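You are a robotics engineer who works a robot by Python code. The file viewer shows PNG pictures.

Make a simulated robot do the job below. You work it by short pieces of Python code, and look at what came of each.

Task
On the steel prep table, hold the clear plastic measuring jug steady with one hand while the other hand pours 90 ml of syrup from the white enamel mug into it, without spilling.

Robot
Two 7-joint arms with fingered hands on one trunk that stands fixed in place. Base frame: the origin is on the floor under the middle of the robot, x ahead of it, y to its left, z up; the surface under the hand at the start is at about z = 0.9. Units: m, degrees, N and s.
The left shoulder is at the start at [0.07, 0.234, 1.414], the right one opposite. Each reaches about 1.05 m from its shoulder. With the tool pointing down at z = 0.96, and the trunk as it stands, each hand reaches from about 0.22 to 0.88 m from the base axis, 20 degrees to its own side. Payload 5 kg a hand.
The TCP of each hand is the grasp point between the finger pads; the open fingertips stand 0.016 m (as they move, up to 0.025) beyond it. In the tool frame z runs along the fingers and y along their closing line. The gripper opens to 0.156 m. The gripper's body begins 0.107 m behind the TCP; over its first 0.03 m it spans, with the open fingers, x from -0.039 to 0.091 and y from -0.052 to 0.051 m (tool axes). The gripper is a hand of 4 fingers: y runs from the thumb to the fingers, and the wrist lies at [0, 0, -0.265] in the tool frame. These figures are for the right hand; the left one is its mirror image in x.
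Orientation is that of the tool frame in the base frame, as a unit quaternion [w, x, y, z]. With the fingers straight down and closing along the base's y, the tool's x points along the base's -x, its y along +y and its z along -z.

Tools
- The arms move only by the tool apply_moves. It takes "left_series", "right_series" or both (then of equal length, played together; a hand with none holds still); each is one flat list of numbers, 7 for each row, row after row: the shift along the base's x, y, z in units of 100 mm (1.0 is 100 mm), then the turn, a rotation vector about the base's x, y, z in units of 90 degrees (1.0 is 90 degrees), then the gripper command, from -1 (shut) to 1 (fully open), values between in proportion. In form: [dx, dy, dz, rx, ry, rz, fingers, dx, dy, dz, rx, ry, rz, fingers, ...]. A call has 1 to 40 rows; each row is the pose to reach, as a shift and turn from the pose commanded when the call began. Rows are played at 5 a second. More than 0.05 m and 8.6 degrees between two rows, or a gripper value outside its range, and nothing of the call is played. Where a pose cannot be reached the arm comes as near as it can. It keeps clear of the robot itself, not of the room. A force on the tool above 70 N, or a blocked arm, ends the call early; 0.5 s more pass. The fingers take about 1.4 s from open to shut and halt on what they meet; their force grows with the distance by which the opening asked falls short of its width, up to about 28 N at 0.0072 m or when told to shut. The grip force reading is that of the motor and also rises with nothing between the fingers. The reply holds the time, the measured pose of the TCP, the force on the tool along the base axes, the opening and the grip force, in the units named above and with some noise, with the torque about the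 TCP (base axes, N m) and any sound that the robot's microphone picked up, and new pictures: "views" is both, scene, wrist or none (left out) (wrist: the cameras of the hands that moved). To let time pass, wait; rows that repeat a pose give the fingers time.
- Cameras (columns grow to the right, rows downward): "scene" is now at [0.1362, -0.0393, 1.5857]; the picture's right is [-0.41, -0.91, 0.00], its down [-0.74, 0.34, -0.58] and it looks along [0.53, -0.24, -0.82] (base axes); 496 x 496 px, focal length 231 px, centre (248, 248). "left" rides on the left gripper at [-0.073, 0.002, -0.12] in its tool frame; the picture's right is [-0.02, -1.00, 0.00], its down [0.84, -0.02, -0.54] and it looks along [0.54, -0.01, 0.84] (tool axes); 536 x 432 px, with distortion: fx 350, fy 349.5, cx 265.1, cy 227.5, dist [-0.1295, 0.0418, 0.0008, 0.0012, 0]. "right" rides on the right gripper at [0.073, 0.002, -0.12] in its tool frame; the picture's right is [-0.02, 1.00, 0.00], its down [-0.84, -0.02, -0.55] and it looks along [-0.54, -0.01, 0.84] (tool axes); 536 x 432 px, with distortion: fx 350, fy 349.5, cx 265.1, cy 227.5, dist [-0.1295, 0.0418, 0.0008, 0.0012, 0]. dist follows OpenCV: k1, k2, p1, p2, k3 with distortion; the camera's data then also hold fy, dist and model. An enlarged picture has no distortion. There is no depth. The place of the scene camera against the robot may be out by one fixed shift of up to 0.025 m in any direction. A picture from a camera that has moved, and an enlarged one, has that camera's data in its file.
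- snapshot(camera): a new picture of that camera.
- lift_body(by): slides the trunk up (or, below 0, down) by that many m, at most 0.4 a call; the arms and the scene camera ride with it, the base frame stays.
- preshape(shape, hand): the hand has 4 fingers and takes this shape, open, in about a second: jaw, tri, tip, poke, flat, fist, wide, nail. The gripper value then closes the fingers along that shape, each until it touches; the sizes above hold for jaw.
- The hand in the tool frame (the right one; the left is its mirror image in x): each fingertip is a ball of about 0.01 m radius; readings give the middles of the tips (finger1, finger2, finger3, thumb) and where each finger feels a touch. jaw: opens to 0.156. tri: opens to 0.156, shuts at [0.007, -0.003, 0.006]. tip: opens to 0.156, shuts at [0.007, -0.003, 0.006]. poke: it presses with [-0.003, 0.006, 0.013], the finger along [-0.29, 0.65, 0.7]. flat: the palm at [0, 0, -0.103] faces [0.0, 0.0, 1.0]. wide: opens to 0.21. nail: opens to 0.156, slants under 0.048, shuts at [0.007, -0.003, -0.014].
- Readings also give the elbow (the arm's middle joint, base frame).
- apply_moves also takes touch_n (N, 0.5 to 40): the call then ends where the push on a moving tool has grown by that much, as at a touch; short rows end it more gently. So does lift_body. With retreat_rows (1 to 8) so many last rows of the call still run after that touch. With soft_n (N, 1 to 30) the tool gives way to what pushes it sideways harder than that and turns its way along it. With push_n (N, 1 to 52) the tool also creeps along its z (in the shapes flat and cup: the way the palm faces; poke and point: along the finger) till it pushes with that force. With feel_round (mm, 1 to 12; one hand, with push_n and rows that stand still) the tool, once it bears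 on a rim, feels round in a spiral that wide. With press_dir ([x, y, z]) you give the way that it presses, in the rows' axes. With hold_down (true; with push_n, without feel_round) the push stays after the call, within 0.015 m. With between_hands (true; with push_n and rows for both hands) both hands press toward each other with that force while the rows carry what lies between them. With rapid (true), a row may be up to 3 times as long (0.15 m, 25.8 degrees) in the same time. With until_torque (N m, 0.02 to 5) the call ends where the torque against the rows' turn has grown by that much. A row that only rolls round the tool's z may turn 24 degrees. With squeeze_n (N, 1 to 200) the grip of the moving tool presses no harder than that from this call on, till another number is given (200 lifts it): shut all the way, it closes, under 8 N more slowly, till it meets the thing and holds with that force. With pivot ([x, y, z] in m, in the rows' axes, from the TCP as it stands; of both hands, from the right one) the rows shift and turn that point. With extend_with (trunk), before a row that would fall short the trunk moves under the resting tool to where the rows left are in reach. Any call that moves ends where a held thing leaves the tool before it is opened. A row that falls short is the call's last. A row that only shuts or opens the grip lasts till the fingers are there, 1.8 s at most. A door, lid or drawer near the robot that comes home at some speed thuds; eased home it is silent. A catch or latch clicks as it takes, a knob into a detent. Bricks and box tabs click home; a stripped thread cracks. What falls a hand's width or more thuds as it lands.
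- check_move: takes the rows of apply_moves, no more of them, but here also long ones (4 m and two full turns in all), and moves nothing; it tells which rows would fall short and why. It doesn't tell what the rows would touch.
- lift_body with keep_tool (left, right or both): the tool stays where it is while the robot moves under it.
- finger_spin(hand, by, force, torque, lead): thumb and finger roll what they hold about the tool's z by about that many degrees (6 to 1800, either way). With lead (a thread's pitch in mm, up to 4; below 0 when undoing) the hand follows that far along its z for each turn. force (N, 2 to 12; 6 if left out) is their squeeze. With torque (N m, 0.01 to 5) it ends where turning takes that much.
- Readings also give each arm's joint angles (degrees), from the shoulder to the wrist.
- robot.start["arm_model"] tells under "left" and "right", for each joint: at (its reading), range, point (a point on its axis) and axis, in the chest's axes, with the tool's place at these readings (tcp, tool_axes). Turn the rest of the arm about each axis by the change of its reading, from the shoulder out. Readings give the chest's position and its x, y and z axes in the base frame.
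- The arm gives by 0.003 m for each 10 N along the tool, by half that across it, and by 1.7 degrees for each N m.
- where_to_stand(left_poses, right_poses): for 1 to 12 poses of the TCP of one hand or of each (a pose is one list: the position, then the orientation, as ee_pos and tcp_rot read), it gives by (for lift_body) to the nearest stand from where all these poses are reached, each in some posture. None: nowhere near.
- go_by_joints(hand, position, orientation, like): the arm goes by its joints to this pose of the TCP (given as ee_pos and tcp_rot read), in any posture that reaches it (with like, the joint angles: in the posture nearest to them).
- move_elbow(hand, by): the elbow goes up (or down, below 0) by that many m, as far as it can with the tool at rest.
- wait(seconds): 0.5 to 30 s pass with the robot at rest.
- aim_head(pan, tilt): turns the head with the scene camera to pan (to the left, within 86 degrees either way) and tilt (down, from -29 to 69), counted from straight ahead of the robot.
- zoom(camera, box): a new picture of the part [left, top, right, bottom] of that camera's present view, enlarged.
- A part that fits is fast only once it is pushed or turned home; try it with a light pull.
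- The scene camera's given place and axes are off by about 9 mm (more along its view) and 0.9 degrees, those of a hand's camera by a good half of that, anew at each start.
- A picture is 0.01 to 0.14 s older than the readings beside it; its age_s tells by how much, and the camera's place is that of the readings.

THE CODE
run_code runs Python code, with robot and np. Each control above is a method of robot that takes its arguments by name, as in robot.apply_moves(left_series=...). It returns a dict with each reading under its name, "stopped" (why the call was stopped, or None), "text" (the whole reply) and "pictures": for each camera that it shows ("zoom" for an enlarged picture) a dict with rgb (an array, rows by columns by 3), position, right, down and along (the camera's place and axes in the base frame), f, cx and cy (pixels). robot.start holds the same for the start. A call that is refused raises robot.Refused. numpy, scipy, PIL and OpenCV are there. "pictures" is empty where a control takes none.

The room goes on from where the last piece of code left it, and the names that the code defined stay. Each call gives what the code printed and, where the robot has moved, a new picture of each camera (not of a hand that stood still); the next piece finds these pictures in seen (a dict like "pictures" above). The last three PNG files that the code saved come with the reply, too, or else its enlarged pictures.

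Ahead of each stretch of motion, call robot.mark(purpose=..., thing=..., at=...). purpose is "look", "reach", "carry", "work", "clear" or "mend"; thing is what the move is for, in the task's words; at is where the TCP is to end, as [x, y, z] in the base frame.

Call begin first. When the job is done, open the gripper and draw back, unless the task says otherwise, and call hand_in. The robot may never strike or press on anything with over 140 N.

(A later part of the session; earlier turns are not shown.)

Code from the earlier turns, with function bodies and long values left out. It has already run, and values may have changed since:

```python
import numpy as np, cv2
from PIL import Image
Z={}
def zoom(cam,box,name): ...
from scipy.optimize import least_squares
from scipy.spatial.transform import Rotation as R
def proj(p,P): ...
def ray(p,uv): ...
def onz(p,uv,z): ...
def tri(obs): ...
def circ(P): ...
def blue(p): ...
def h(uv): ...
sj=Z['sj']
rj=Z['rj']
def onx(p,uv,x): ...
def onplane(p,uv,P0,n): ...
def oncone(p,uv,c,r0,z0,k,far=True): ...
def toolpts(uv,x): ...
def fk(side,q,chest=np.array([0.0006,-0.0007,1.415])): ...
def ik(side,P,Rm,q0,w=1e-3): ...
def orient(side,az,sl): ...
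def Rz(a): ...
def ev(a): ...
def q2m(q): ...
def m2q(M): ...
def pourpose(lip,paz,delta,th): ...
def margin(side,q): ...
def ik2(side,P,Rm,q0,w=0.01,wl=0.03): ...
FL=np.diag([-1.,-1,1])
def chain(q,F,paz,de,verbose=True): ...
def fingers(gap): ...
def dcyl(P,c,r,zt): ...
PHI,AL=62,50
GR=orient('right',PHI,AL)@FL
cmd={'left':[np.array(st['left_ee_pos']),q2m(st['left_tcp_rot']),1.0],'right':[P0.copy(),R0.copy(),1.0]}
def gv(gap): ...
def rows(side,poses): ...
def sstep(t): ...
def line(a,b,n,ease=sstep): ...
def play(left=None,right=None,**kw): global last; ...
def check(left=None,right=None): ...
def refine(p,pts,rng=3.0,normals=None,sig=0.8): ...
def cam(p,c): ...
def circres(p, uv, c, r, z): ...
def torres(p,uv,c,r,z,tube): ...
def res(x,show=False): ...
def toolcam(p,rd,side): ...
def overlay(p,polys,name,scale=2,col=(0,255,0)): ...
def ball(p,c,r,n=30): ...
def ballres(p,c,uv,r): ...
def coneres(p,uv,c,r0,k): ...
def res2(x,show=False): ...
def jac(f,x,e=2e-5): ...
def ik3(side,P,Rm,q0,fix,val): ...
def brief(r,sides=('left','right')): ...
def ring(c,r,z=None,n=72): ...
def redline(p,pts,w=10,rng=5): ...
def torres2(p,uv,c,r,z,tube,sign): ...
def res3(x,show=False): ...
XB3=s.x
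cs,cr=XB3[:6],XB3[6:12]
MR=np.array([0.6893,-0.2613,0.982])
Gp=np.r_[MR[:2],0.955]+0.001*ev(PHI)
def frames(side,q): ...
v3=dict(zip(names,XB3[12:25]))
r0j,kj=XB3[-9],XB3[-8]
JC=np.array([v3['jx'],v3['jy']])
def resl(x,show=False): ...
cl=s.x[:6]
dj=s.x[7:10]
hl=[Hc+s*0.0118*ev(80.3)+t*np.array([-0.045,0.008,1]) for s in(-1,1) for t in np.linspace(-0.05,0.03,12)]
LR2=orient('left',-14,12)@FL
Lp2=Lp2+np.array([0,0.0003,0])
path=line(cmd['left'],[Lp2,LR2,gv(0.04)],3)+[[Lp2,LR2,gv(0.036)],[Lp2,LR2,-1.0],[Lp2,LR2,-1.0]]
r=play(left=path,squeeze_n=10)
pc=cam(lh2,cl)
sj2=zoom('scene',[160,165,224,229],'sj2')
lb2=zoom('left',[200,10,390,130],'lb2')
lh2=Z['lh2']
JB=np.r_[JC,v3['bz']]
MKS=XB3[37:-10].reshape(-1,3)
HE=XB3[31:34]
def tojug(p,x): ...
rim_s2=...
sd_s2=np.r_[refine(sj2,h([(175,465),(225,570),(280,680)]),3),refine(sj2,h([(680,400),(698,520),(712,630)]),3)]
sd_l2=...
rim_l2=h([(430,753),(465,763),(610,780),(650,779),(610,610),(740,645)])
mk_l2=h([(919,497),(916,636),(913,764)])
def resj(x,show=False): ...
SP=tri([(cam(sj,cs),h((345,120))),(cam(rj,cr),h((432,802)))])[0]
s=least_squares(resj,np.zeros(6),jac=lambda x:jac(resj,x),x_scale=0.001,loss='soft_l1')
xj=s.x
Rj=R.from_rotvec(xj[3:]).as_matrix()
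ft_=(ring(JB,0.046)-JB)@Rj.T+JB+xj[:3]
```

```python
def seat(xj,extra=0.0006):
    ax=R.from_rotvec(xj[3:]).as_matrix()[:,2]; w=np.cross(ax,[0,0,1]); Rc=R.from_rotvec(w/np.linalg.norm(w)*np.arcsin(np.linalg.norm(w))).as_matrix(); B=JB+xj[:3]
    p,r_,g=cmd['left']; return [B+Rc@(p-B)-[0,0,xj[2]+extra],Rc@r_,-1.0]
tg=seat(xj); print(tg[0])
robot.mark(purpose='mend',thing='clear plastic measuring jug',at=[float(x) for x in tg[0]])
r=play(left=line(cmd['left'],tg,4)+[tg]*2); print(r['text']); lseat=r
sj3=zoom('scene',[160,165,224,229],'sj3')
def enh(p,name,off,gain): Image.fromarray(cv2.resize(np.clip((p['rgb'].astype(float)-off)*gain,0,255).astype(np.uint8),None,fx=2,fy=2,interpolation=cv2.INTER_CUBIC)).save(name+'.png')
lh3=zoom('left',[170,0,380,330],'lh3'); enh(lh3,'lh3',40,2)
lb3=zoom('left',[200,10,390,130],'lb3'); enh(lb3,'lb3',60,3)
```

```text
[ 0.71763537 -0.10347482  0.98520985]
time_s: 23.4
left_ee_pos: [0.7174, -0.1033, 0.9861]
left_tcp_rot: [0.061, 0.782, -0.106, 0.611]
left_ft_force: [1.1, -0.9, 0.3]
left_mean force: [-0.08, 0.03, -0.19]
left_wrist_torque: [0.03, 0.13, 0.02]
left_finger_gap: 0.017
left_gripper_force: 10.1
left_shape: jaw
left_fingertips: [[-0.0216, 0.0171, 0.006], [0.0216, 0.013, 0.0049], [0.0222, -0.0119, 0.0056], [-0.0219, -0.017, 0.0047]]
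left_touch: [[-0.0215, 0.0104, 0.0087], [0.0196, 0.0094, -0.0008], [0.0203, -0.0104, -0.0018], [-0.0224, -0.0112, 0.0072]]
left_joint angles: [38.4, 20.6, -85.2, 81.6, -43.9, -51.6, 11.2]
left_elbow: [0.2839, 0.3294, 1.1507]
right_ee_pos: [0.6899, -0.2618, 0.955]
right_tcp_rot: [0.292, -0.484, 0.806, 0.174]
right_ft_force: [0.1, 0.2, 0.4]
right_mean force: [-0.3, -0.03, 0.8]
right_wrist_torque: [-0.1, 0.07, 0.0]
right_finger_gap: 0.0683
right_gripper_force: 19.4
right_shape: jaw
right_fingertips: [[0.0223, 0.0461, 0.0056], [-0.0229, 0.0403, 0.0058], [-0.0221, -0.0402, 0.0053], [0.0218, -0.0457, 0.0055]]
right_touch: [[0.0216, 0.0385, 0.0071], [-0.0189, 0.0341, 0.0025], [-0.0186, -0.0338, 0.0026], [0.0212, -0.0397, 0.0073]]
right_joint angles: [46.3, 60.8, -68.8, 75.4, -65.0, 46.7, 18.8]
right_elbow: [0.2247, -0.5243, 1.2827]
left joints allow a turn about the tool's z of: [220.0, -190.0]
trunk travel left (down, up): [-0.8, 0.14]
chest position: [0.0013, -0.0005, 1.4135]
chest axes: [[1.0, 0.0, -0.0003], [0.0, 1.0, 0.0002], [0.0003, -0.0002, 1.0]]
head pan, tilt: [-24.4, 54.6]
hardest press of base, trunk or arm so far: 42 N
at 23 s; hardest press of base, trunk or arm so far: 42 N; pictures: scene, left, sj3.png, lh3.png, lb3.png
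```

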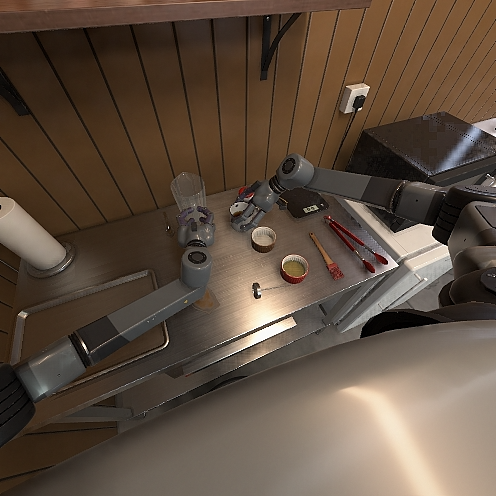

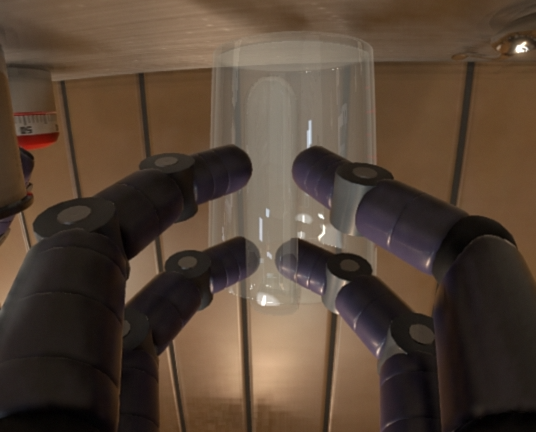

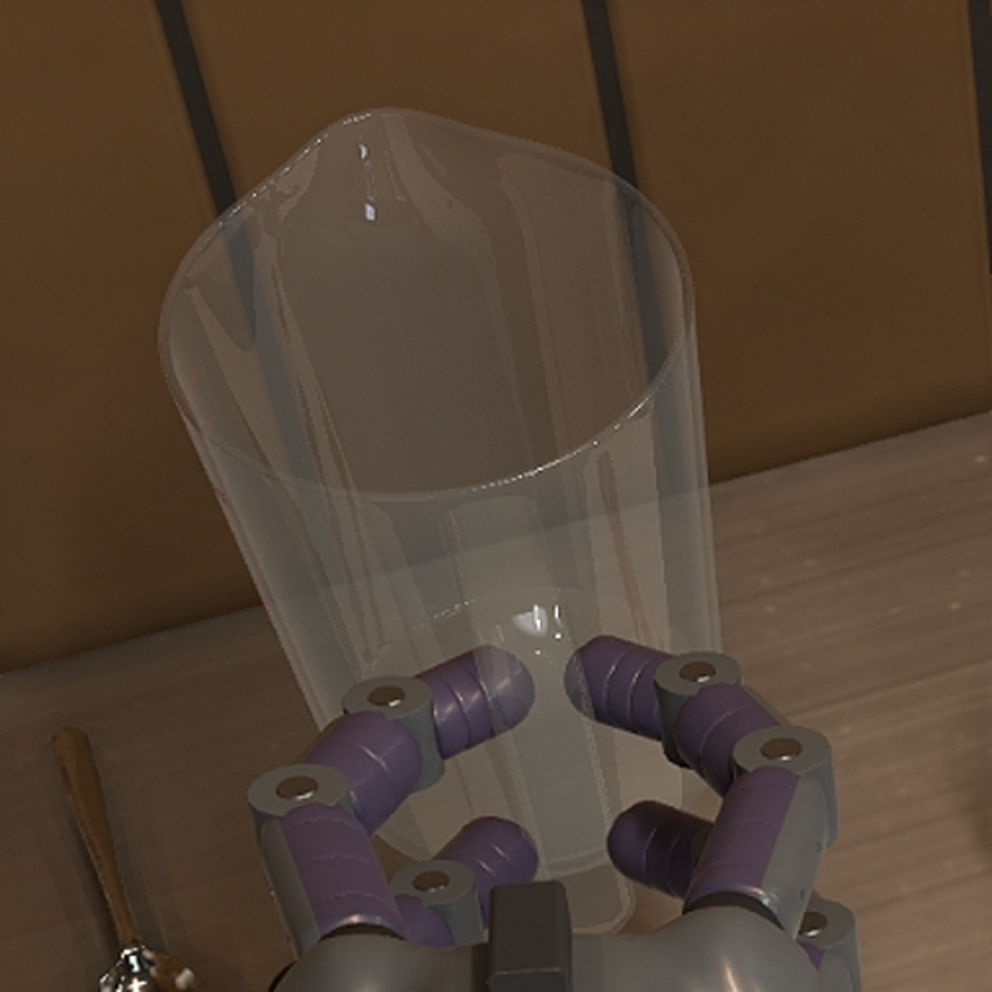

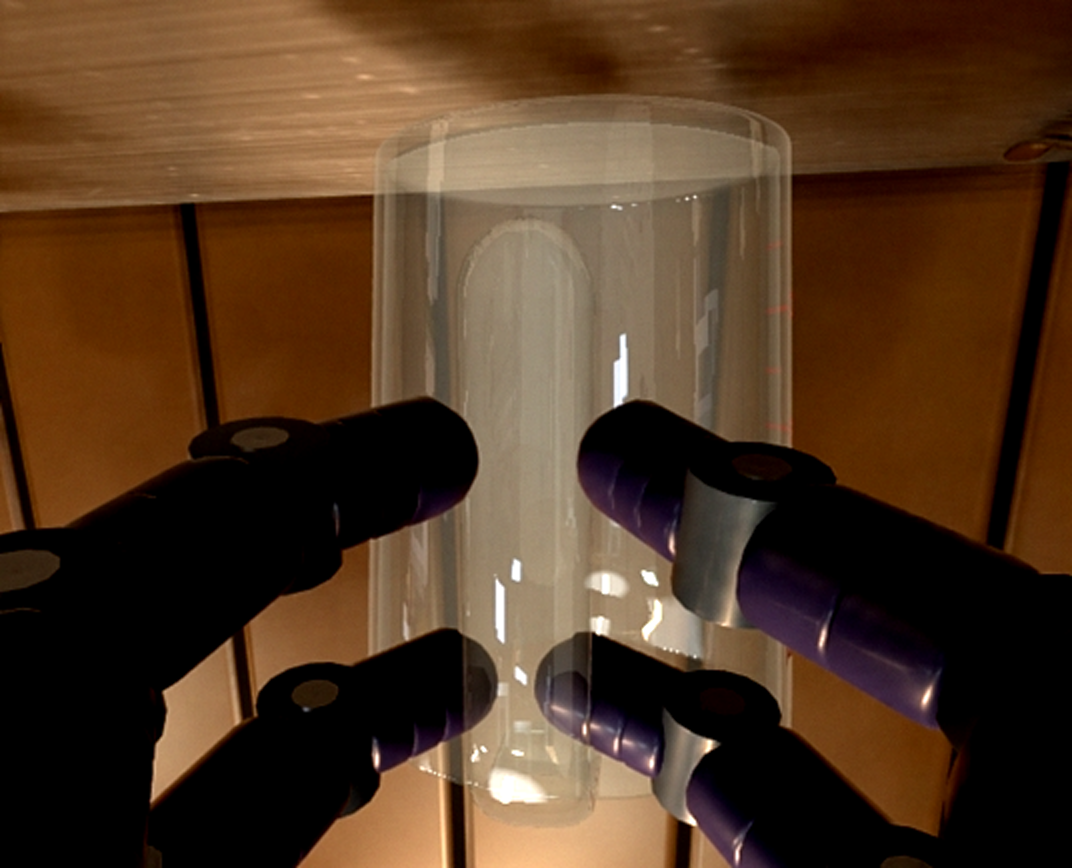

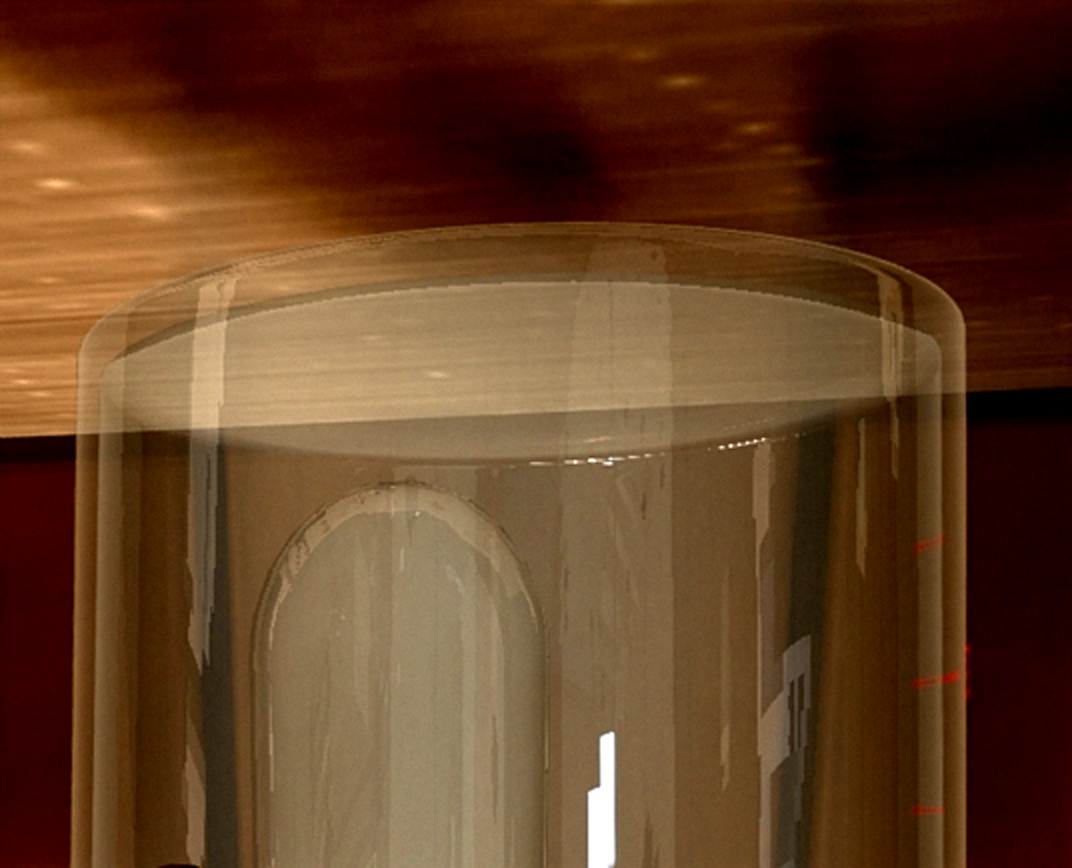

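```python
p0,r0_,_=cmd['left']
LR3=orient('left',-8,15)@FL; Jc=np.array([0.8145,-0.111,0.98]); Lp3=Jc-0.013*ev(-8)
midL=[Lp3-0.055*ev(-8)+[0,0,0.002],LR3,gv(0.14)]
path=[[p0,r0_,gv(0.03)],[p0,r0_,gv(0.05)],[p0,r0_,gv(0.08)]]+line([p0,r0_,gv(0.14)],midL,4)
print(check(left=path+line(midL,[Lp3,LR3,gv(0.14)],3)))
robot.mark(purpose='mend',thing='clear plastic measuring jug',at=[float(x) for x in Lp3])
r=play(left=path); brief(r); lmid=r; print([l for l in r['text'].split('\n') if 'sound' in l or 'leant' in l or 'heard' in l])
sj4=zoom('scene',[160,165,224,229],'sj4')
lh4=zoom('left',[150,0,410,360],'lh4'); enh(lh4,'lh4',40,2)
```

```text
every row is in reach
left fingertips at the last pose, as now bent (base frame): [[0.799, -0.126, 0.957], [0.81, -0.124, 1.0], [0.814, -0.099, 1.0], [0.803, -0.092, 0.957]]
t 27.4 stopped None
left [0.7468, -0.1012, 0.9826] [0.044, 0.791, -0.054, 0.607] F [-0.1, 0.2, -0.1] T [0.0, -0.03, 0.01] gap 0.1408 0.0 [39.4, 15.7, -83.9, 75.2, -41.2, -54.4, 13.2] [0.2946, 0.2971, 1.1467]
right [0.6898, -0.2618, 0.955] [0.292, -0.484, 0.806, 0.173] F [0.0, -0.8, -0.1] T [-0.09, 0.05, -0.02] gap 0.0683 20.1 [46.3, 60.8, -68.8, 75.4, -65.0, 46.7, 18.8] [0.2194, -0.5263, 1.283]
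[]
at 27 s; hardest press of base, trunk or arm so far: 42 N; pictures: scene, left, sj4.png, lh4.png
```

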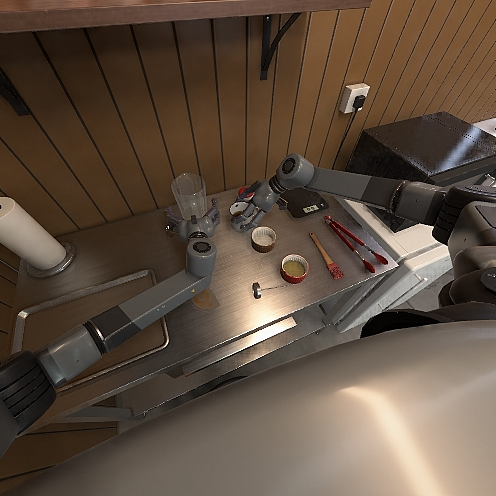

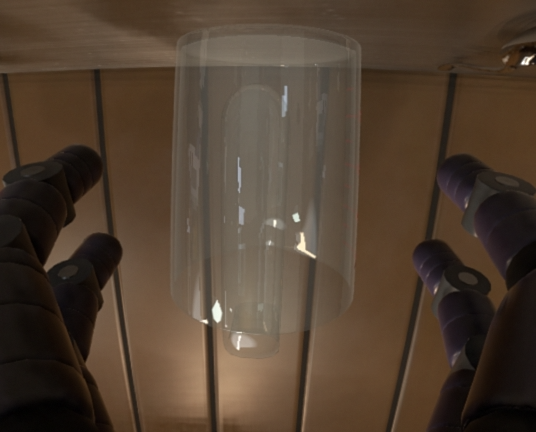

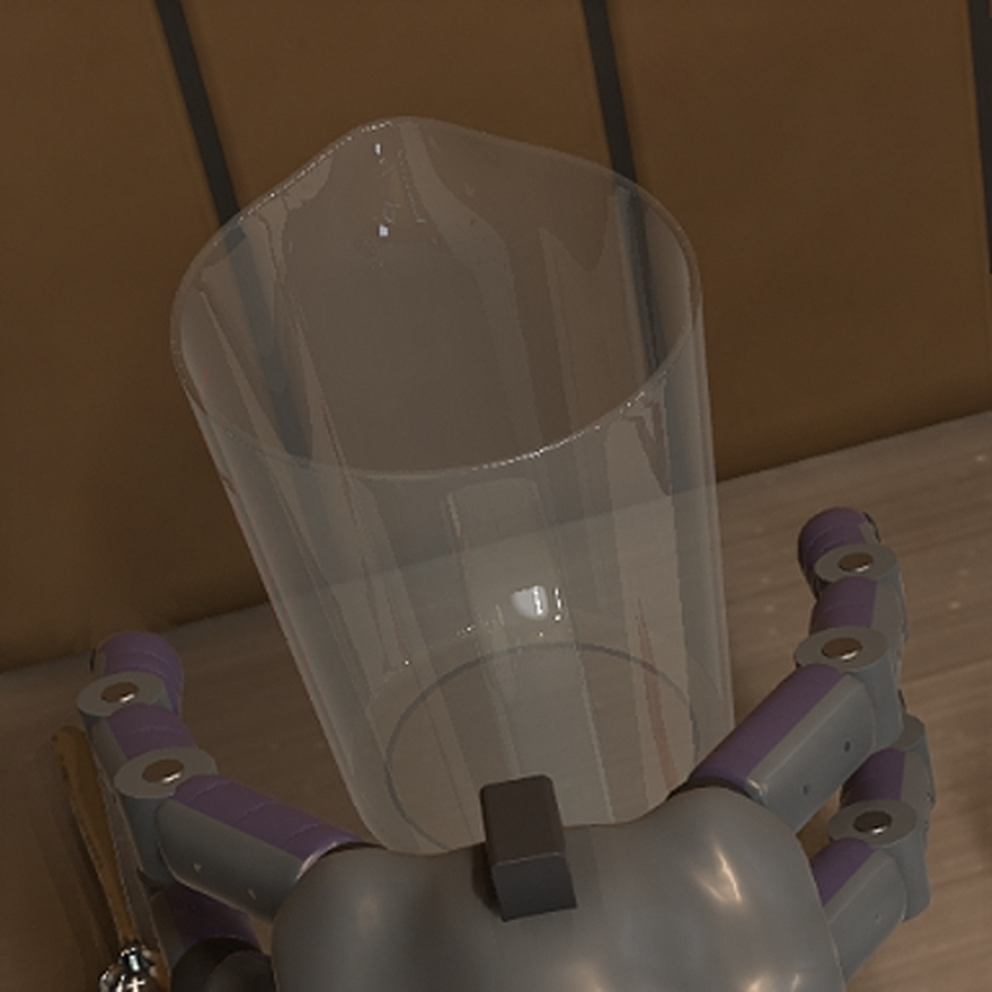

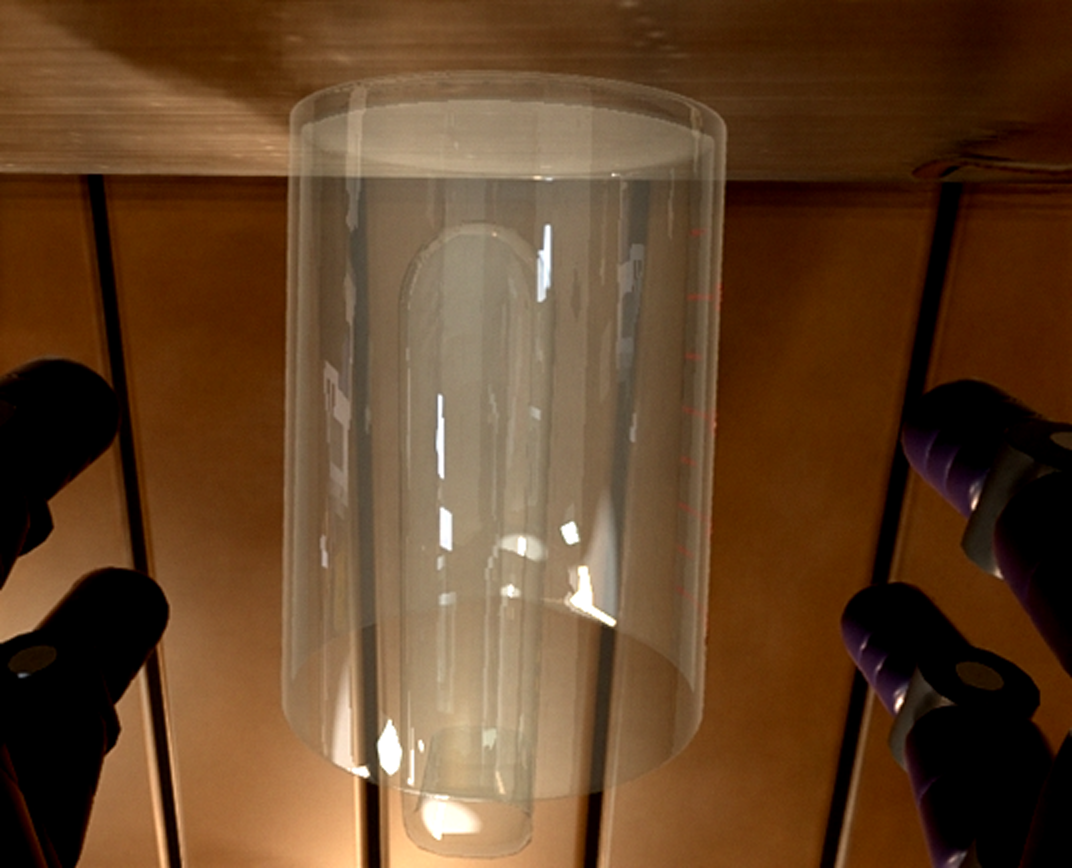

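```python
rim_s4=refine(sj4,h([(250,207),(200,254),(175,300),(171,345),(187,392),(225,432),(285,462),(360,478),(440,476),(520,460),(590,432),(650,392),(692,335),(702,285),(688,232),(650,194)]),2)
sd_s4=np.r_[refine(sj4,h([(215,455),(265,580),(330,750)]),3),refine(sj4,h([(710,400),(720,540),(730,680)]),3)]
sd_l4=refine(lh4,h([(289,200),(286,340),(284,480),(282,660),(725,200),(719,380),(713,500),(705,660)]),3,np.array([[1.,0]]*8))
rim_l4=refine(lh4,h([(290,725),(320,752),(360,772),(440,795),(500,799),(570,795),(630,779),(675,750),(698,720)]),2)
b_s4=h([(387,770),(405,718),(450,675),(510,650),(560,644),(630,658),(680,692),(700,735),(405,815)])
def resj4(x,show=False):
    o={}; ps=tojug(cam(sj4,cs),x); pl=tojug(cam(lh4,cl),x+np.r_[dj,0,0,0])
    o['rs']=circres(ps,rim_s4,JC,v3['jr'],v3['jz'])/1.5; o['ss']=coneres(ps,sd_s4,JC,r0j,kj)/0.0006; o['bs']=circres(ps,b_s4,JC,v3['br'],v3['bz'])/2
    o['sl']=coneres(pl,sd_l4,JC,r0j,kj)/0.0003; o['rl']=circres(pl,rim_l4,JC,v3['jr'],v3['jz'])/2
    o['mk']=(proj(pl,MKS[[0,1,2,3,4,7]])-h([(692,232),(690,297),(686,355),(684,411),(681,461),(675,590)])).ravel()/2
    o['sp']=(proj(ps,SP)[0]-h((400,117)))/3
    if show: print({n:round(float(np.sqrt((a**2).mean())),2) for n,a in o.items()},x[:3].round(4),np.degrees(x[3:]).round(2))
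    return np.concatenate(list(o.values()))
s=least_squares(resj4,np.zeros(6),jac=lambda x:jac(resj4,x),x_scale=0.001,loss='soft_l1'); resj4(s.x,True); xj4=s.x
Jc=JB+xj4[:3]+dj+R.from_rotvec(xj4[3:]).apply([0,0,0.079]); print(Jc)
```

```text
{'rs': 1.17, 'ss': 0.46, 'bs': 0.37, 'sl': 1.09, 'rl': 0.96, 'mk': 0.45, 'sp': 1.61} [ 0.0013  0.0026 -0.    ] [0.07 0.17 4.98]
[ 0.81529844 -0.11398016  0.98005118]
at 27 s; hardest press of base, trunk or arm so far: 42 N; pictures: none, as the robot has not moved
```

```python
Lp3=np.r_[Jc[:2],0.98]-0.0125*ev(-8)
robot.mark(purpose='reach',thing='clear plastic measuring jug',at=[float(x) for x in Lp3])
tg=[Lp3,LR3,gv(0.128)]
r=play(left=line(cmd['left'],tg,5)+[tg]+[[Lp3,LR3,-1.0]]*2,squeeze_n=8); print(r['text']); lgr=r
sj5=zoom('scene',[160,165,224,229],'sj5')
lh5=zoom('left',[120,0,420,400],'lh5'); enh(lh5,'lh5',40,2)
lb5=zoom('left',[130,0,410,130],'lb5'); enh(lb5,'lb5',60,3)
```

```text
time_s: 30.6
left_ee_pos: [0.8029, -0.111, 0.979]
left_tcp_rot: [0.045, 0.791, -0.054, 0.608]
left_ft_force: [-0.2, -0.3, 0.8]
left_mean force: [0.07, -0.19, 0.06]
left_wrist_torque: [-0.01, -0.02, -0.04]
left_finger_gap: 0.1038
left_gripper_force: 8.1
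left_shape: jaw
left_fingertips: [[-0.0219, 0.0581, 0.0054], [0.0229, 0.0629, 0.0053], [0.0222, -0.0653, 0.0063], [-0.0208, -0.0601, 0.0064]]
left_touch: [[-0.0206, 0.0511, 0.0066], [0.0231, 0.0546, 0.0082], [0.0218, -0.0577, 0.0045], [-0.0202, -0.0526, 0.0083]]
left_joint angles: [42.8, 9.6, -82.7, 62.8, -40.8, -48.1, 15.5]
left_elbow: [0.3117, 0.2603, 1.1595]
right_ee_pos: [0.6898, -0.2619, 0.9551]
right_tcp_rot: [0.292, -0.484, 0.806, 0.173]
right_ft_force: [-0.7, -0.7, 0.3]
right_mean force: [0.02, 0.02, 0.73]
right_wrist_torque: [-0.08, 0.05, 0.0]
right_finger_gap: 0.0683
right_gripper_force: 20.2
right_shape: jaw
right_fingertips: [[0.0223, 0.0461, 0.0056], [-0.0229, 0.0403, 0.0058], [-0.0221, -0.0402, 0.0053], [0.0218, -0.0457, 0.0055]]
right_touch: [[0.0211, 0.0397, 0.0061], [-0.0192, 0.0351, 0.0029], [-0.0184, -0.034, 0.003], [0.0217, -0.0388, 0.0073]]
right_joint angles: [46.3, 60.8, -68.8, 75.4, -65.0, 46.7, 18.8]
right_elbow: [0.2194, -0.5263, 1.283]
left joints allow a turn about the tool's z of: [220.0, -170.0]
trunk travel left (down, up): [-0.8, 0.14]
chest position: [0.0011, -0.0006, 1.4132]
chest axes: [[1.0, 0.0, -0.0001], [0.0, 1.0, 0.0002], [0.0001, -0.0002, 1.0]]
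head pan, tilt: [-24.4, 54.6]
hardest press of base, trunk or arm so far: 42 N
at 31 s; hardest press of base, trunk or arm so far: 42 N; pictures: scene, left, sj5.png, lh5.png, lb5.png
```

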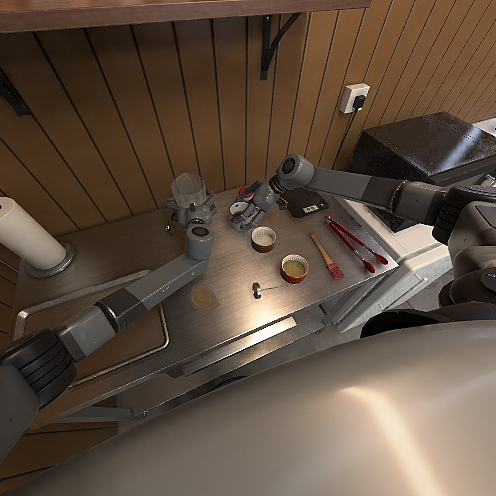

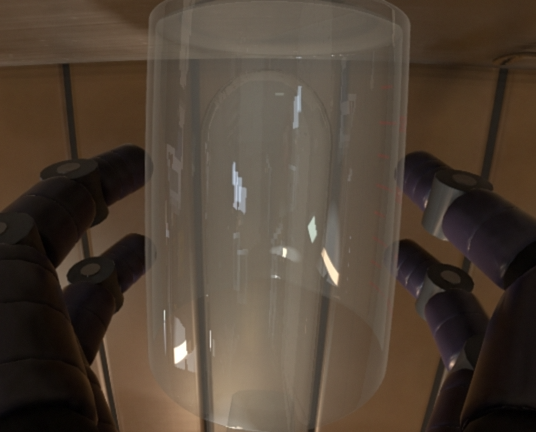

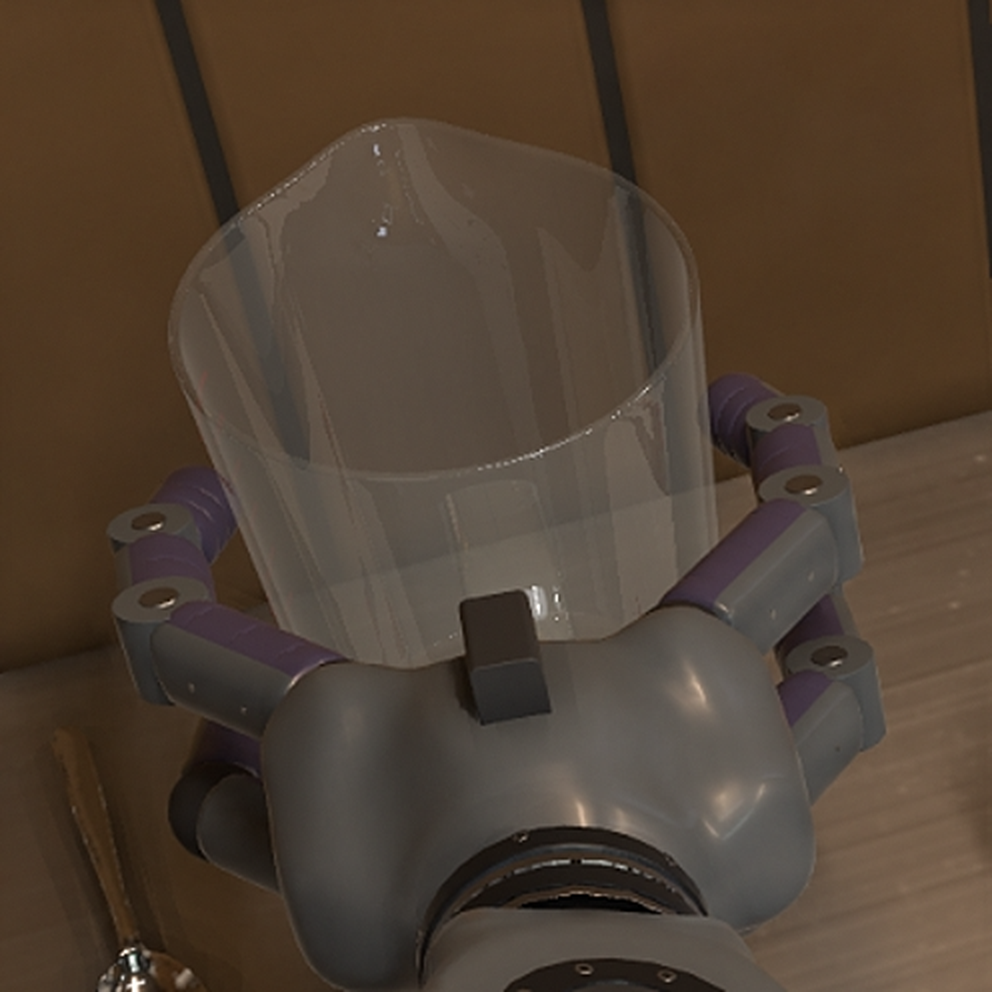

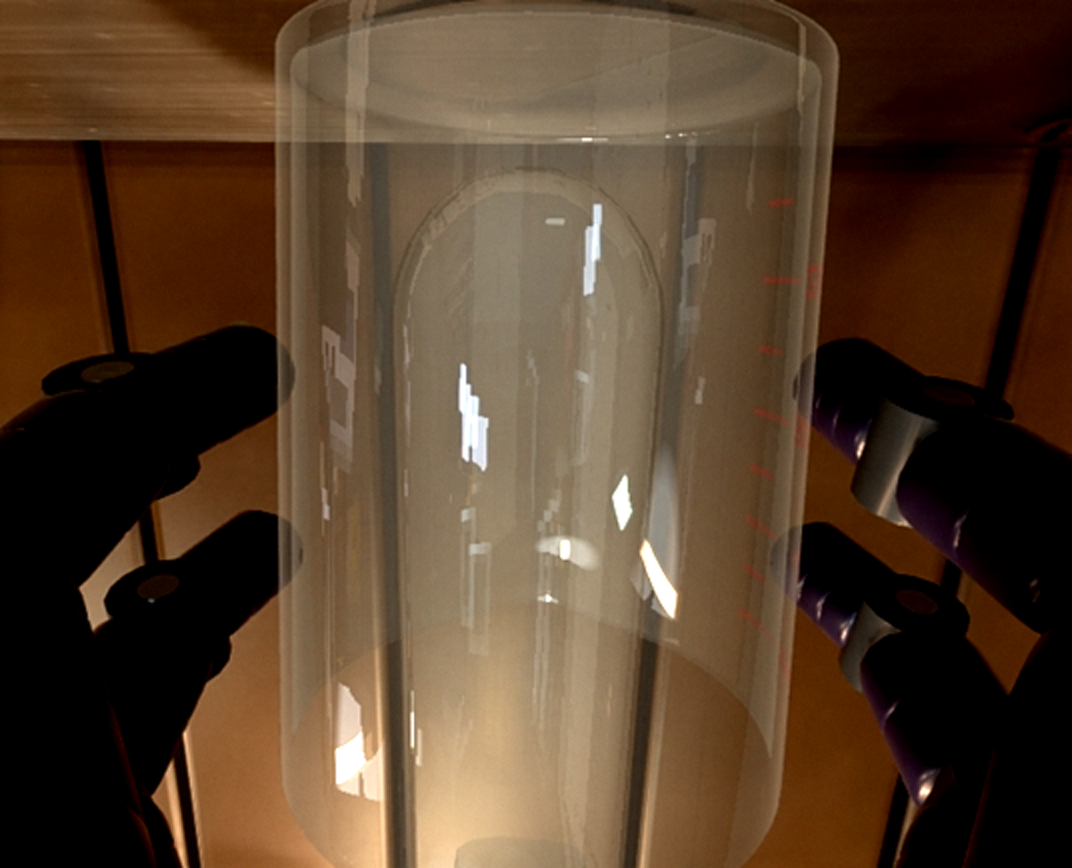

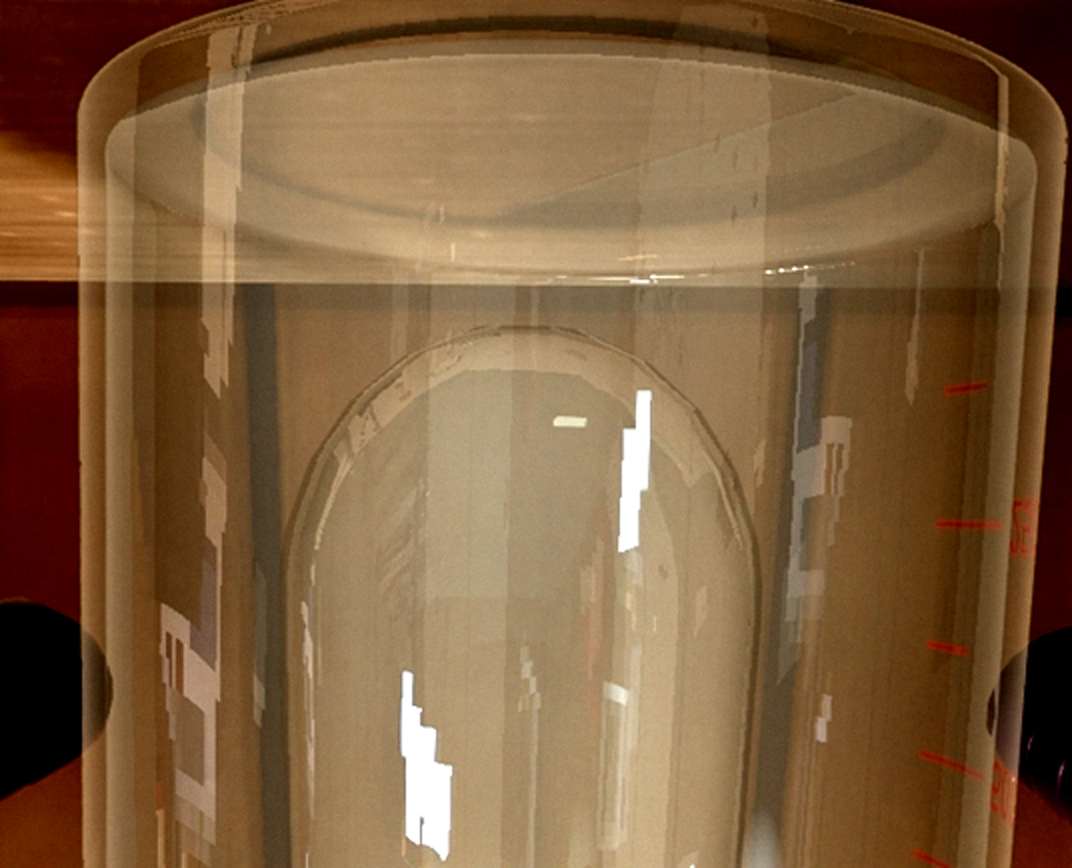

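```python
# volume scale from the marks
def vj(z,a,z0): 
    f=lambda z_:np.pi*(a+kj*(z_-0.91))**3/(3*kj); return (f(z)-f(z0))*1e6
s=least_squares(lambda x:vj(MKS[:,2],*x)-125*np.arange(1,9),[0.048,0.905],x_scale=0.001); aj,z0j=s.x; print('inner r, bottom',s.x,s.fun.round(1))
from scipy.optimize import brentq
zv=lambda V:brentq(lambda z:vj(z,aj,z0j)-V,0.89,1.05); print('z90',zv(90),'z125',zv(125))
sd_l5=refine(lh5,h([(276,100),(277,200),(278,290),(280,450),(282,650),(283,760),(836,100),(828,200),(820,300),(808,470),(793,660),(784,760)]),3,np.array([[1.,0]]*12))
rim_l5=refine(lh5,h([(296,820),(312,845),(330,864)]),2); rim_l5=np.r_[rim_l5,h([(770,825),(750,855),(600,612),(680,642),(745,705),(370,650),(320,700)])]
mk5=h([(946,392),(937,524),(929,645),(921,754)]); mk5b=h([(750,468),(747,519),(743,568),(741,614)])
def resj5(x,show=False):
    o={}; pl=tojug(cam(lh5,cl),x); pb=tojug(cam(lb5,cl),x)
    o['sl']=coneres(pl,sd_l5,JC,r0j,kj)/0.0003; o['rl']=circres(pl,rim_l5,JC,v3['jr'],v3['jz'])/3
    o['mk']=np.r_[(proj(pb,MKS[:4])-mk5).ravel()/1.5,(proj(pl,MKS[4:])-mk5b).ravel()/1.5]; o['p']=x[3:5]/0.01
    if show: print({n:round(float(np.sqrt((a**2).mean())),2) for n,a in o.items()},x[:3].round(4),np.degrees(x[3:]).round(2))
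    return np.concatenate(list(o.values()))
s=least_squares(resj5,xj4,jac=lambda x:jac(resj5,x),x_scale=0.001,loss='soft_l1'); resj5(s.x,True); xj5=s.x
pb=tojug(cam(lb5,cl),xj5); q=dict(lb5); q['rgb']=np.clip((lb5['rgb'].astype(float)-60)*3,0,255).astype(np.uint8)
overlay(q,[proj(pb,ring(JC,aj+kj*(zv(V)-0.91),zv(V),120)) for V in (0,90,125)],'gauge.png')
# mug capacity against tilt
def cap(th,r=0.0387,H=0.0785,rl=0.0415):
    x=np.linspace(-r,r,801); d=np.clip(H-(rl-x)*np.tan(np.radians(th)),0,H); return np.trapezoid(2*np.sqrt(r*r-x*x)*d,x)*1e6
print([(t,round(cap(t)),round(cap(t,rl=0.0387))) for t in (44,46,48,50,54,58,62,64,66,68)])
JR=np.array([0.815,-0.114,1.046])
Gc,GRc=Gp.copy(),GR.copy()
def pourpose(lip,paz,delta,th):
    Y=Rz(paz-(PHI+delta)); T=R.from_rotvec(ev(paz+90)*np.radians(th)).as_matrix()@Y
    lip0=MR+0.042*ev(PHI+delta); return lip+T@(Gc-lip0),T@GRc,T
def handpts(yt,dip,pip):
    J=np.array([[0.036,-0.105],[pip,-0.055],[dip,-0.022],[yt,0.006]]); out=[]
    for sx in(-1,1):
        for sy in(-1,1):
            for i in range(3):
                for t in np.linspace(0,1,6): j=J[i]+(J[i+1]-J[i])*t; out.append([sx*0.022,sy*j[0],j[1],[0.016,0.016,0.013][i]])
    for x in(-0.03,0,0.03):
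        for y in(-0.04,0,0.04):
            for z in(-0.12,-0.15): out.append([x,y,z,0.016])
    out+=[[0.075,0,-0.122,0.022],[-0.075,0,-0.122,0.022],[0,0,-0.2,0.04],[0,0,-0.265,0.08]]
    return np.array(out)
HR=handpts(0.044,0.057,0.06); HL=handpts(0.063,0.07,0.067); PL=cmd['left'][0]+HL[:,:3]@cmd['left'][1].T
mugp=np.r_[ring(MR,0.0435,0.982,36),ring(MR,0.041,0.95,36),ring(MR,0.041,0.925,36),ring(MR,0.041,0.90,36)]; mugt=(mugp-Gc)@GRc
def clear(p,r_):
    P=p+HR[:,:3]@r_.T; M=p+mugt@r_.T
    return dict(wall=0.898-(P[:,0]+HR[:,3]).max(),shelf=1.487-(P[:,2]+HR[:,3]).max(),jugH=(dcyl(P,JR[:2],0.06,1.046)-HR[:,3]).min(),jugM=dcyl(M,JR[:2],0.06,1.046).min(),
      leftH=(np.linalg.norm(P[:,None]-PL[None],axis=2)-HR[:,3:]-HL[:,3]).min(),leftM=(np.linalg.norm(M[:,None]-PL[None],axis=2)-HL[:,3]).min())
for paz,de in((80,30),(72,30)):
  q=np.array(lgr['right_joint angles'])
  for th,lz,off in((20,0.095,-0.03),(35,0.078,-0.005),(47,0.064,0.003),(57,0.053,0.003),(68,0.04,0.003)):
    p,r_,T=pourpose(JR+off*ev(paz)+0.003*ev(paz+90)+[0,0,lz],paz,de,th); q,e_=ik2('right',p,r_,q)
    print(paz,th,p.round(3),q.round(),round(e_,3),fk('right',q)[2][[3,5]].round(2).tolist(),{k:round(v*1000) for k,v in clear(p,r_).items()})
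```

```text
inner r, bottom [0.0484562  0.90534257] [ 0.2 -0.1  0.3  0.4 -0.9 -0.2 -0.2  0.6]
z90 0.9174955230951053 z125 0.922114274226448
{'sl': 0.21, 'rl': 0.94, 'mk': 0.29, 'p': 0.12} [ 0.0015  0.0025 -0.0015] [0.1  0.01 5.1 ]
[(44, 181, 194), (46, 167, 181), (48, 154, 168), (50, 141, 155), (54, 116, 130), (58, 94, 107), (62, 74, 87), (64, 65, 77), (66, 56, 68), (68, 48, 60)]
80 20 [ 0.799 -0.19   1.13 ] [ 79.  45. -80.  72. -96.  66.  62.] 0.0 [[0.34, -0.46, 1.37], [0.7, -0.24, 1.37]] {'wall': 35, 'shelf': 36, 'jugH': 55, 'jugM': 18, 'leftH': 56, 'leftM': 42}
80 35 [ 0.803 -0.167  1.125] [  88.   35.  -91.   67. -103.   74.   68.] 0.0 [[0.38, -0.41, 1.41], [0.72, -0.16, 1.38]] {'wall': 30, 'shelf': 31, 'jugH': 46, 'jugM': 11, 'leftH': 39, 'leftM': 38}
80 47 [ 0.805 -0.158  1.122] [  93.   26.  -98.   61. -105.   79.   69.] 0.0 [[0.4, -0.36, 1.43], [0.73, -0.1, 1.37]] {'wall': 26, 'shelf': 39, 'jugH': 40, 'jugM': 9, 'leftH': 31, 'leftM': 35}
80 57 [ 0.805 -0.155  1.119] [  95.   18. -104.   55. -107.   84.   69.] 0.0 [[0.41, -0.31, 1.43], [0.74, -0.05, 1.35]] {'wall': 25, 'shelf': 54, 'jugH': 31, 'jugM': 11, 'leftH': 28, 'leftM': 35}
80 68 [ 0.806 -0.15   1.114] [  94.    9. -108.   46. -110.   89.   67.] 0.0 [[0.42, -0.26, 1.43], [0.75, -0.0, 1.33]] {'wall': 23, 'shelf': 80, 'jugH': 22, 'jugM': 17, 'leftH': 22, 'leftM': 36}
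72 20 [ 0.789 -0.187  1.13 ] [  80.   46.  -80.   76. -101.   66.   75.] 0.0 [[0.33, -0.46, 1.37], [0.69, -0.23, 1.37]] {'wall': 50, 'shelf': 36, 'jugH': 55, 'jugM': 18, 'leftH': 47, 'leftM': 39}
72 35 [ 0.796 -0.165  1.125] [  89.   34.  -92.   67. -104.   75.   78.] 0.0 [[0.38, -0.4, 1.41], [0.71, -0.14, 1.38]] {'wall': 39, 'shelf': 31, 'jugH': 46, 'jugM': 11, 'leftH': 30, 'leftM': 37}
72 47 [ 0.799 -0.156  1.122] [  93.   24. -100.   59. -105.   82.   77.] 0.0 [[0.4, -0.35, 1.43], [0.73, -0.08, 1.37]] {'wall': 33, 'shelf': 39, 'jugH': 40, 'jugM': 9, 'leftH': 23, 'leftM': 34}
72 57 [ 0.8   -0.153  1.119] [  95.   15. -105.   51. -105.   87.   75.] 0.0 [[0.42, -0.3, 1.43], [0.75, -0.04, 1.35]] {'wall': 31, 'shelf': 54, 'jugH': 31, 'jugM': 11, 'leftH': 20, 'leftM': 33}
72 68 [ 0.801 -0.149  1.114] [  93.    5. -109.   39. -109.   93.   70.] 0.0 [[0.42, -0.23, 1.42], [0.76, 0.0, 1.33]] {'wall': 27, 'shelf': 80, 'jugH': 22, 'jugM': 17, 'leftH': 15, 'leftM': 33}
at 31 s; hardest press of base, trunk or arm so far: 42 N; pictures: gauge.png
```

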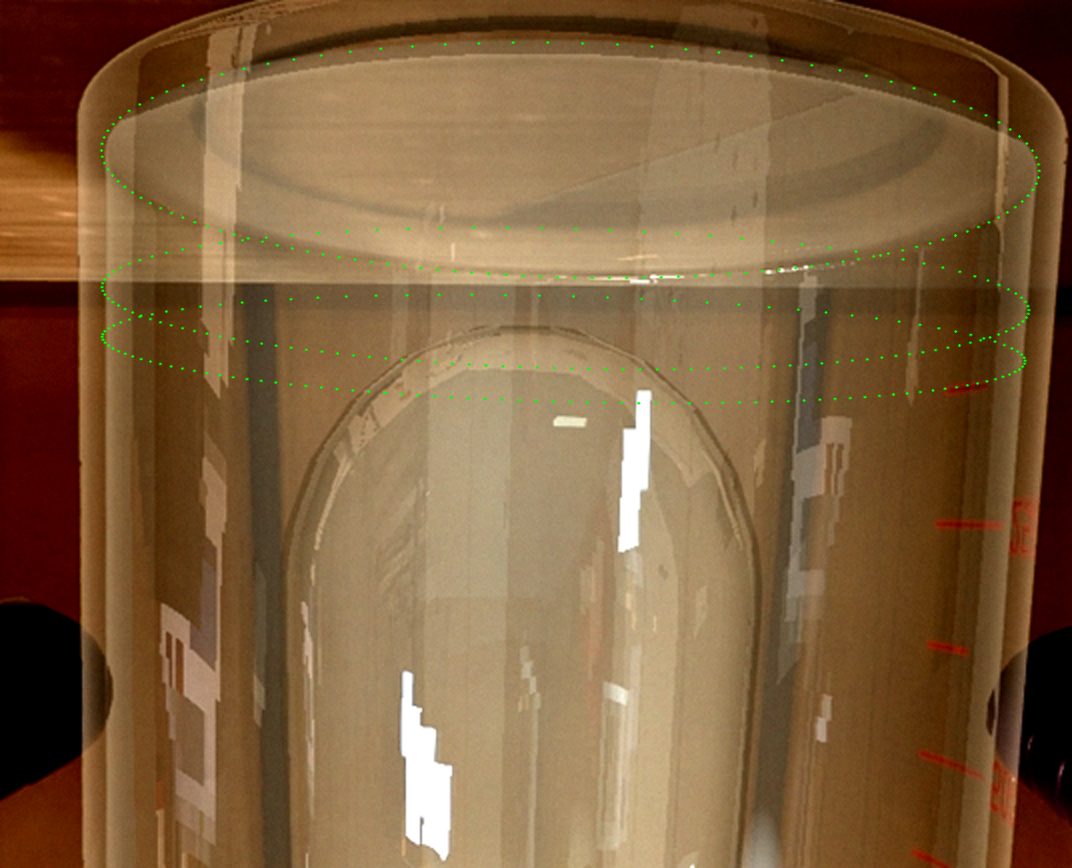

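```python
from scipy.interpolate import PchipInterpolator
PAZ,DE=80,30
lip0=MR+0.042*ev(PHI+DE)
def overjug(th):
    lz=np.interp(th,[20,35,47,57,68],[0.097,0.081,0.066,0.055,0.043]); off=np.interp(th,[20,35,47],[-0.03,-0.005,0.003])
    return JR+off*ev(PAZ)+0.003*ev(PAZ+90)+[0,0,lz]
keys=np.array([np.r_[lip0,92,0],np.r_[lip0+[0,0,0.05],92,0],np.r_[0.708,-0.213,1.105,89,1],np.r_[0.765,-0.18,1.148,84,11],np.r_[overjug(25),80,25],np.r_[overjug(38),80,38]])
ku=np.r_[0,np.cumsum(np.linalg.norm(np.diff(np.c_[keys[:,:3],keys[:,4]*0.003],axis=0),axis=1))]; ku/=ku[-1]
SPL=PchipInterpolator(ku,keys)
def carry(u):
    k=SPL(u); p,r_,_=pourpose(k[:3],k[3],DE,k[4]); return [p,r_,-1.0]
path=[carry(u) for u in sstep(np.arange(1,23)/22)]
q=np.array(lgr['right_joint angles']); worst={}
for p,r_,g in path:
    for k,v in clear(p,r_).items(): worst[k]=min(worst.get(k,9),v)
print({k:round(v*1000) for k,v in worst.items()})
def tiltpose(th):
    p,r_,_=pourpose(overjug(th),PAZ,DE,th); return [p,r_,-1.0]
txt=check(right=path+[tiltpose(t) for t in range(42,72,4)]); print(txt)
if txt.startswith('every row') and min(worst.values())>0.008:
    robot.mark(purpose='carry',thing='white enamel mug',at=[float(x) for x in path[-1][0]])
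    r=play(right=path); print(r['text']); rover=r
    zoom('scene',[140,70,270,230],'sg')
```

```text
{'wall': 29, 'shelf': 27, 'jugH': 48, 'jugM': 13, 'leftH': 39, 'leftM': 35}
every row is in reach
right fingertips at the last pose, as now bent (base frame): [[0.759, -0.155, 1.101], [0.786, -0.124, 1.086], [0.852, -0.149, 1.124], [0.833, -0.184, 1.144]]
time_s: 35.7
left_ee_pos: [0.8033, -0.1108, 0.9788]
left_tcp_rot: [0.045, 0.791, -0.054, 0.608]
left_ft_force: [1.0, -0.8, 0.5]
left_wrist_torque: [-0.05, 0.02, 0.01]
left_finger_gap: 0.1035
left_gripper_force: 7.7
left_shape: jaw
left_fingertips: [[-0.0219, 0.0581, 0.0054], [0.0229, 0.0629, 0.0053], [0.0222, -0.0653, 0.0063], [-0.0208, -0.0601, 0.0064]]
left_touch: [[-0.0208, 0.0512, 0.0064], [0.0233, 0.0557, 0.0071], [0.0221, -0.0579, 0.0045], [-0.0211, -0.0527, 0.0081]]
left_joint angles: [42.9, 9.7, -82.6, 63.1, -40.7, -48.1, 15.3]
left_elbow: [0.3127, 0.259, 1.157]
right_ee_pos: [0.8034, -0.1661, 1.127]
right_tcp_rot: [0.119, -0.468, 0.869, -0.111]
right_ft_force: [-0.4, -0.2, -2.7]
right_wrist_torque: [0.04, -0.04, 0.01]
right_finger_gap: 0.0671
right_gripper_force: 20.0
right_shape: jaw
right_fingertips: [[0.0223, 0.0461, 0.0056], [-0.0218, 0.0357, 0.0049], [-0.0212, -0.0358, 0.0059], [0.0218, -0.0457, 0.0055]]
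right_touch: [[0.0206, 0.0391, 0.005], [-0.0181, 0.0301, 0.0034], [-0.0189, -0.0313, 0.0023], [0.0212, -0.039, 0.0065]]
right_joint angles: [84.4, 32.9, -83.1, 65.5, -109.8, 79.0, 66.8]
right_elbow: [0.3823, -0.3972, 1.3879]
right joints allow a turn about the tool's z of: [110.0, -240.0]
trunk travel left (down, up): [-0.8, 0.14]
chest position: [0.0005, 0.0, 1.4119]
chest axes: [[1.0, 0.0, -0.0004], [0.0, 1.0, 0.0003], [0.0004, -0.0003, 1.0]]
head pan, tilt: [-24.4, 54.6]
hardest press of base, trunk or arm so far: 42 N
at 36 s; hardest press of base, trunk or arm so far: 42 N; pictures: scene, right, sg.png
```

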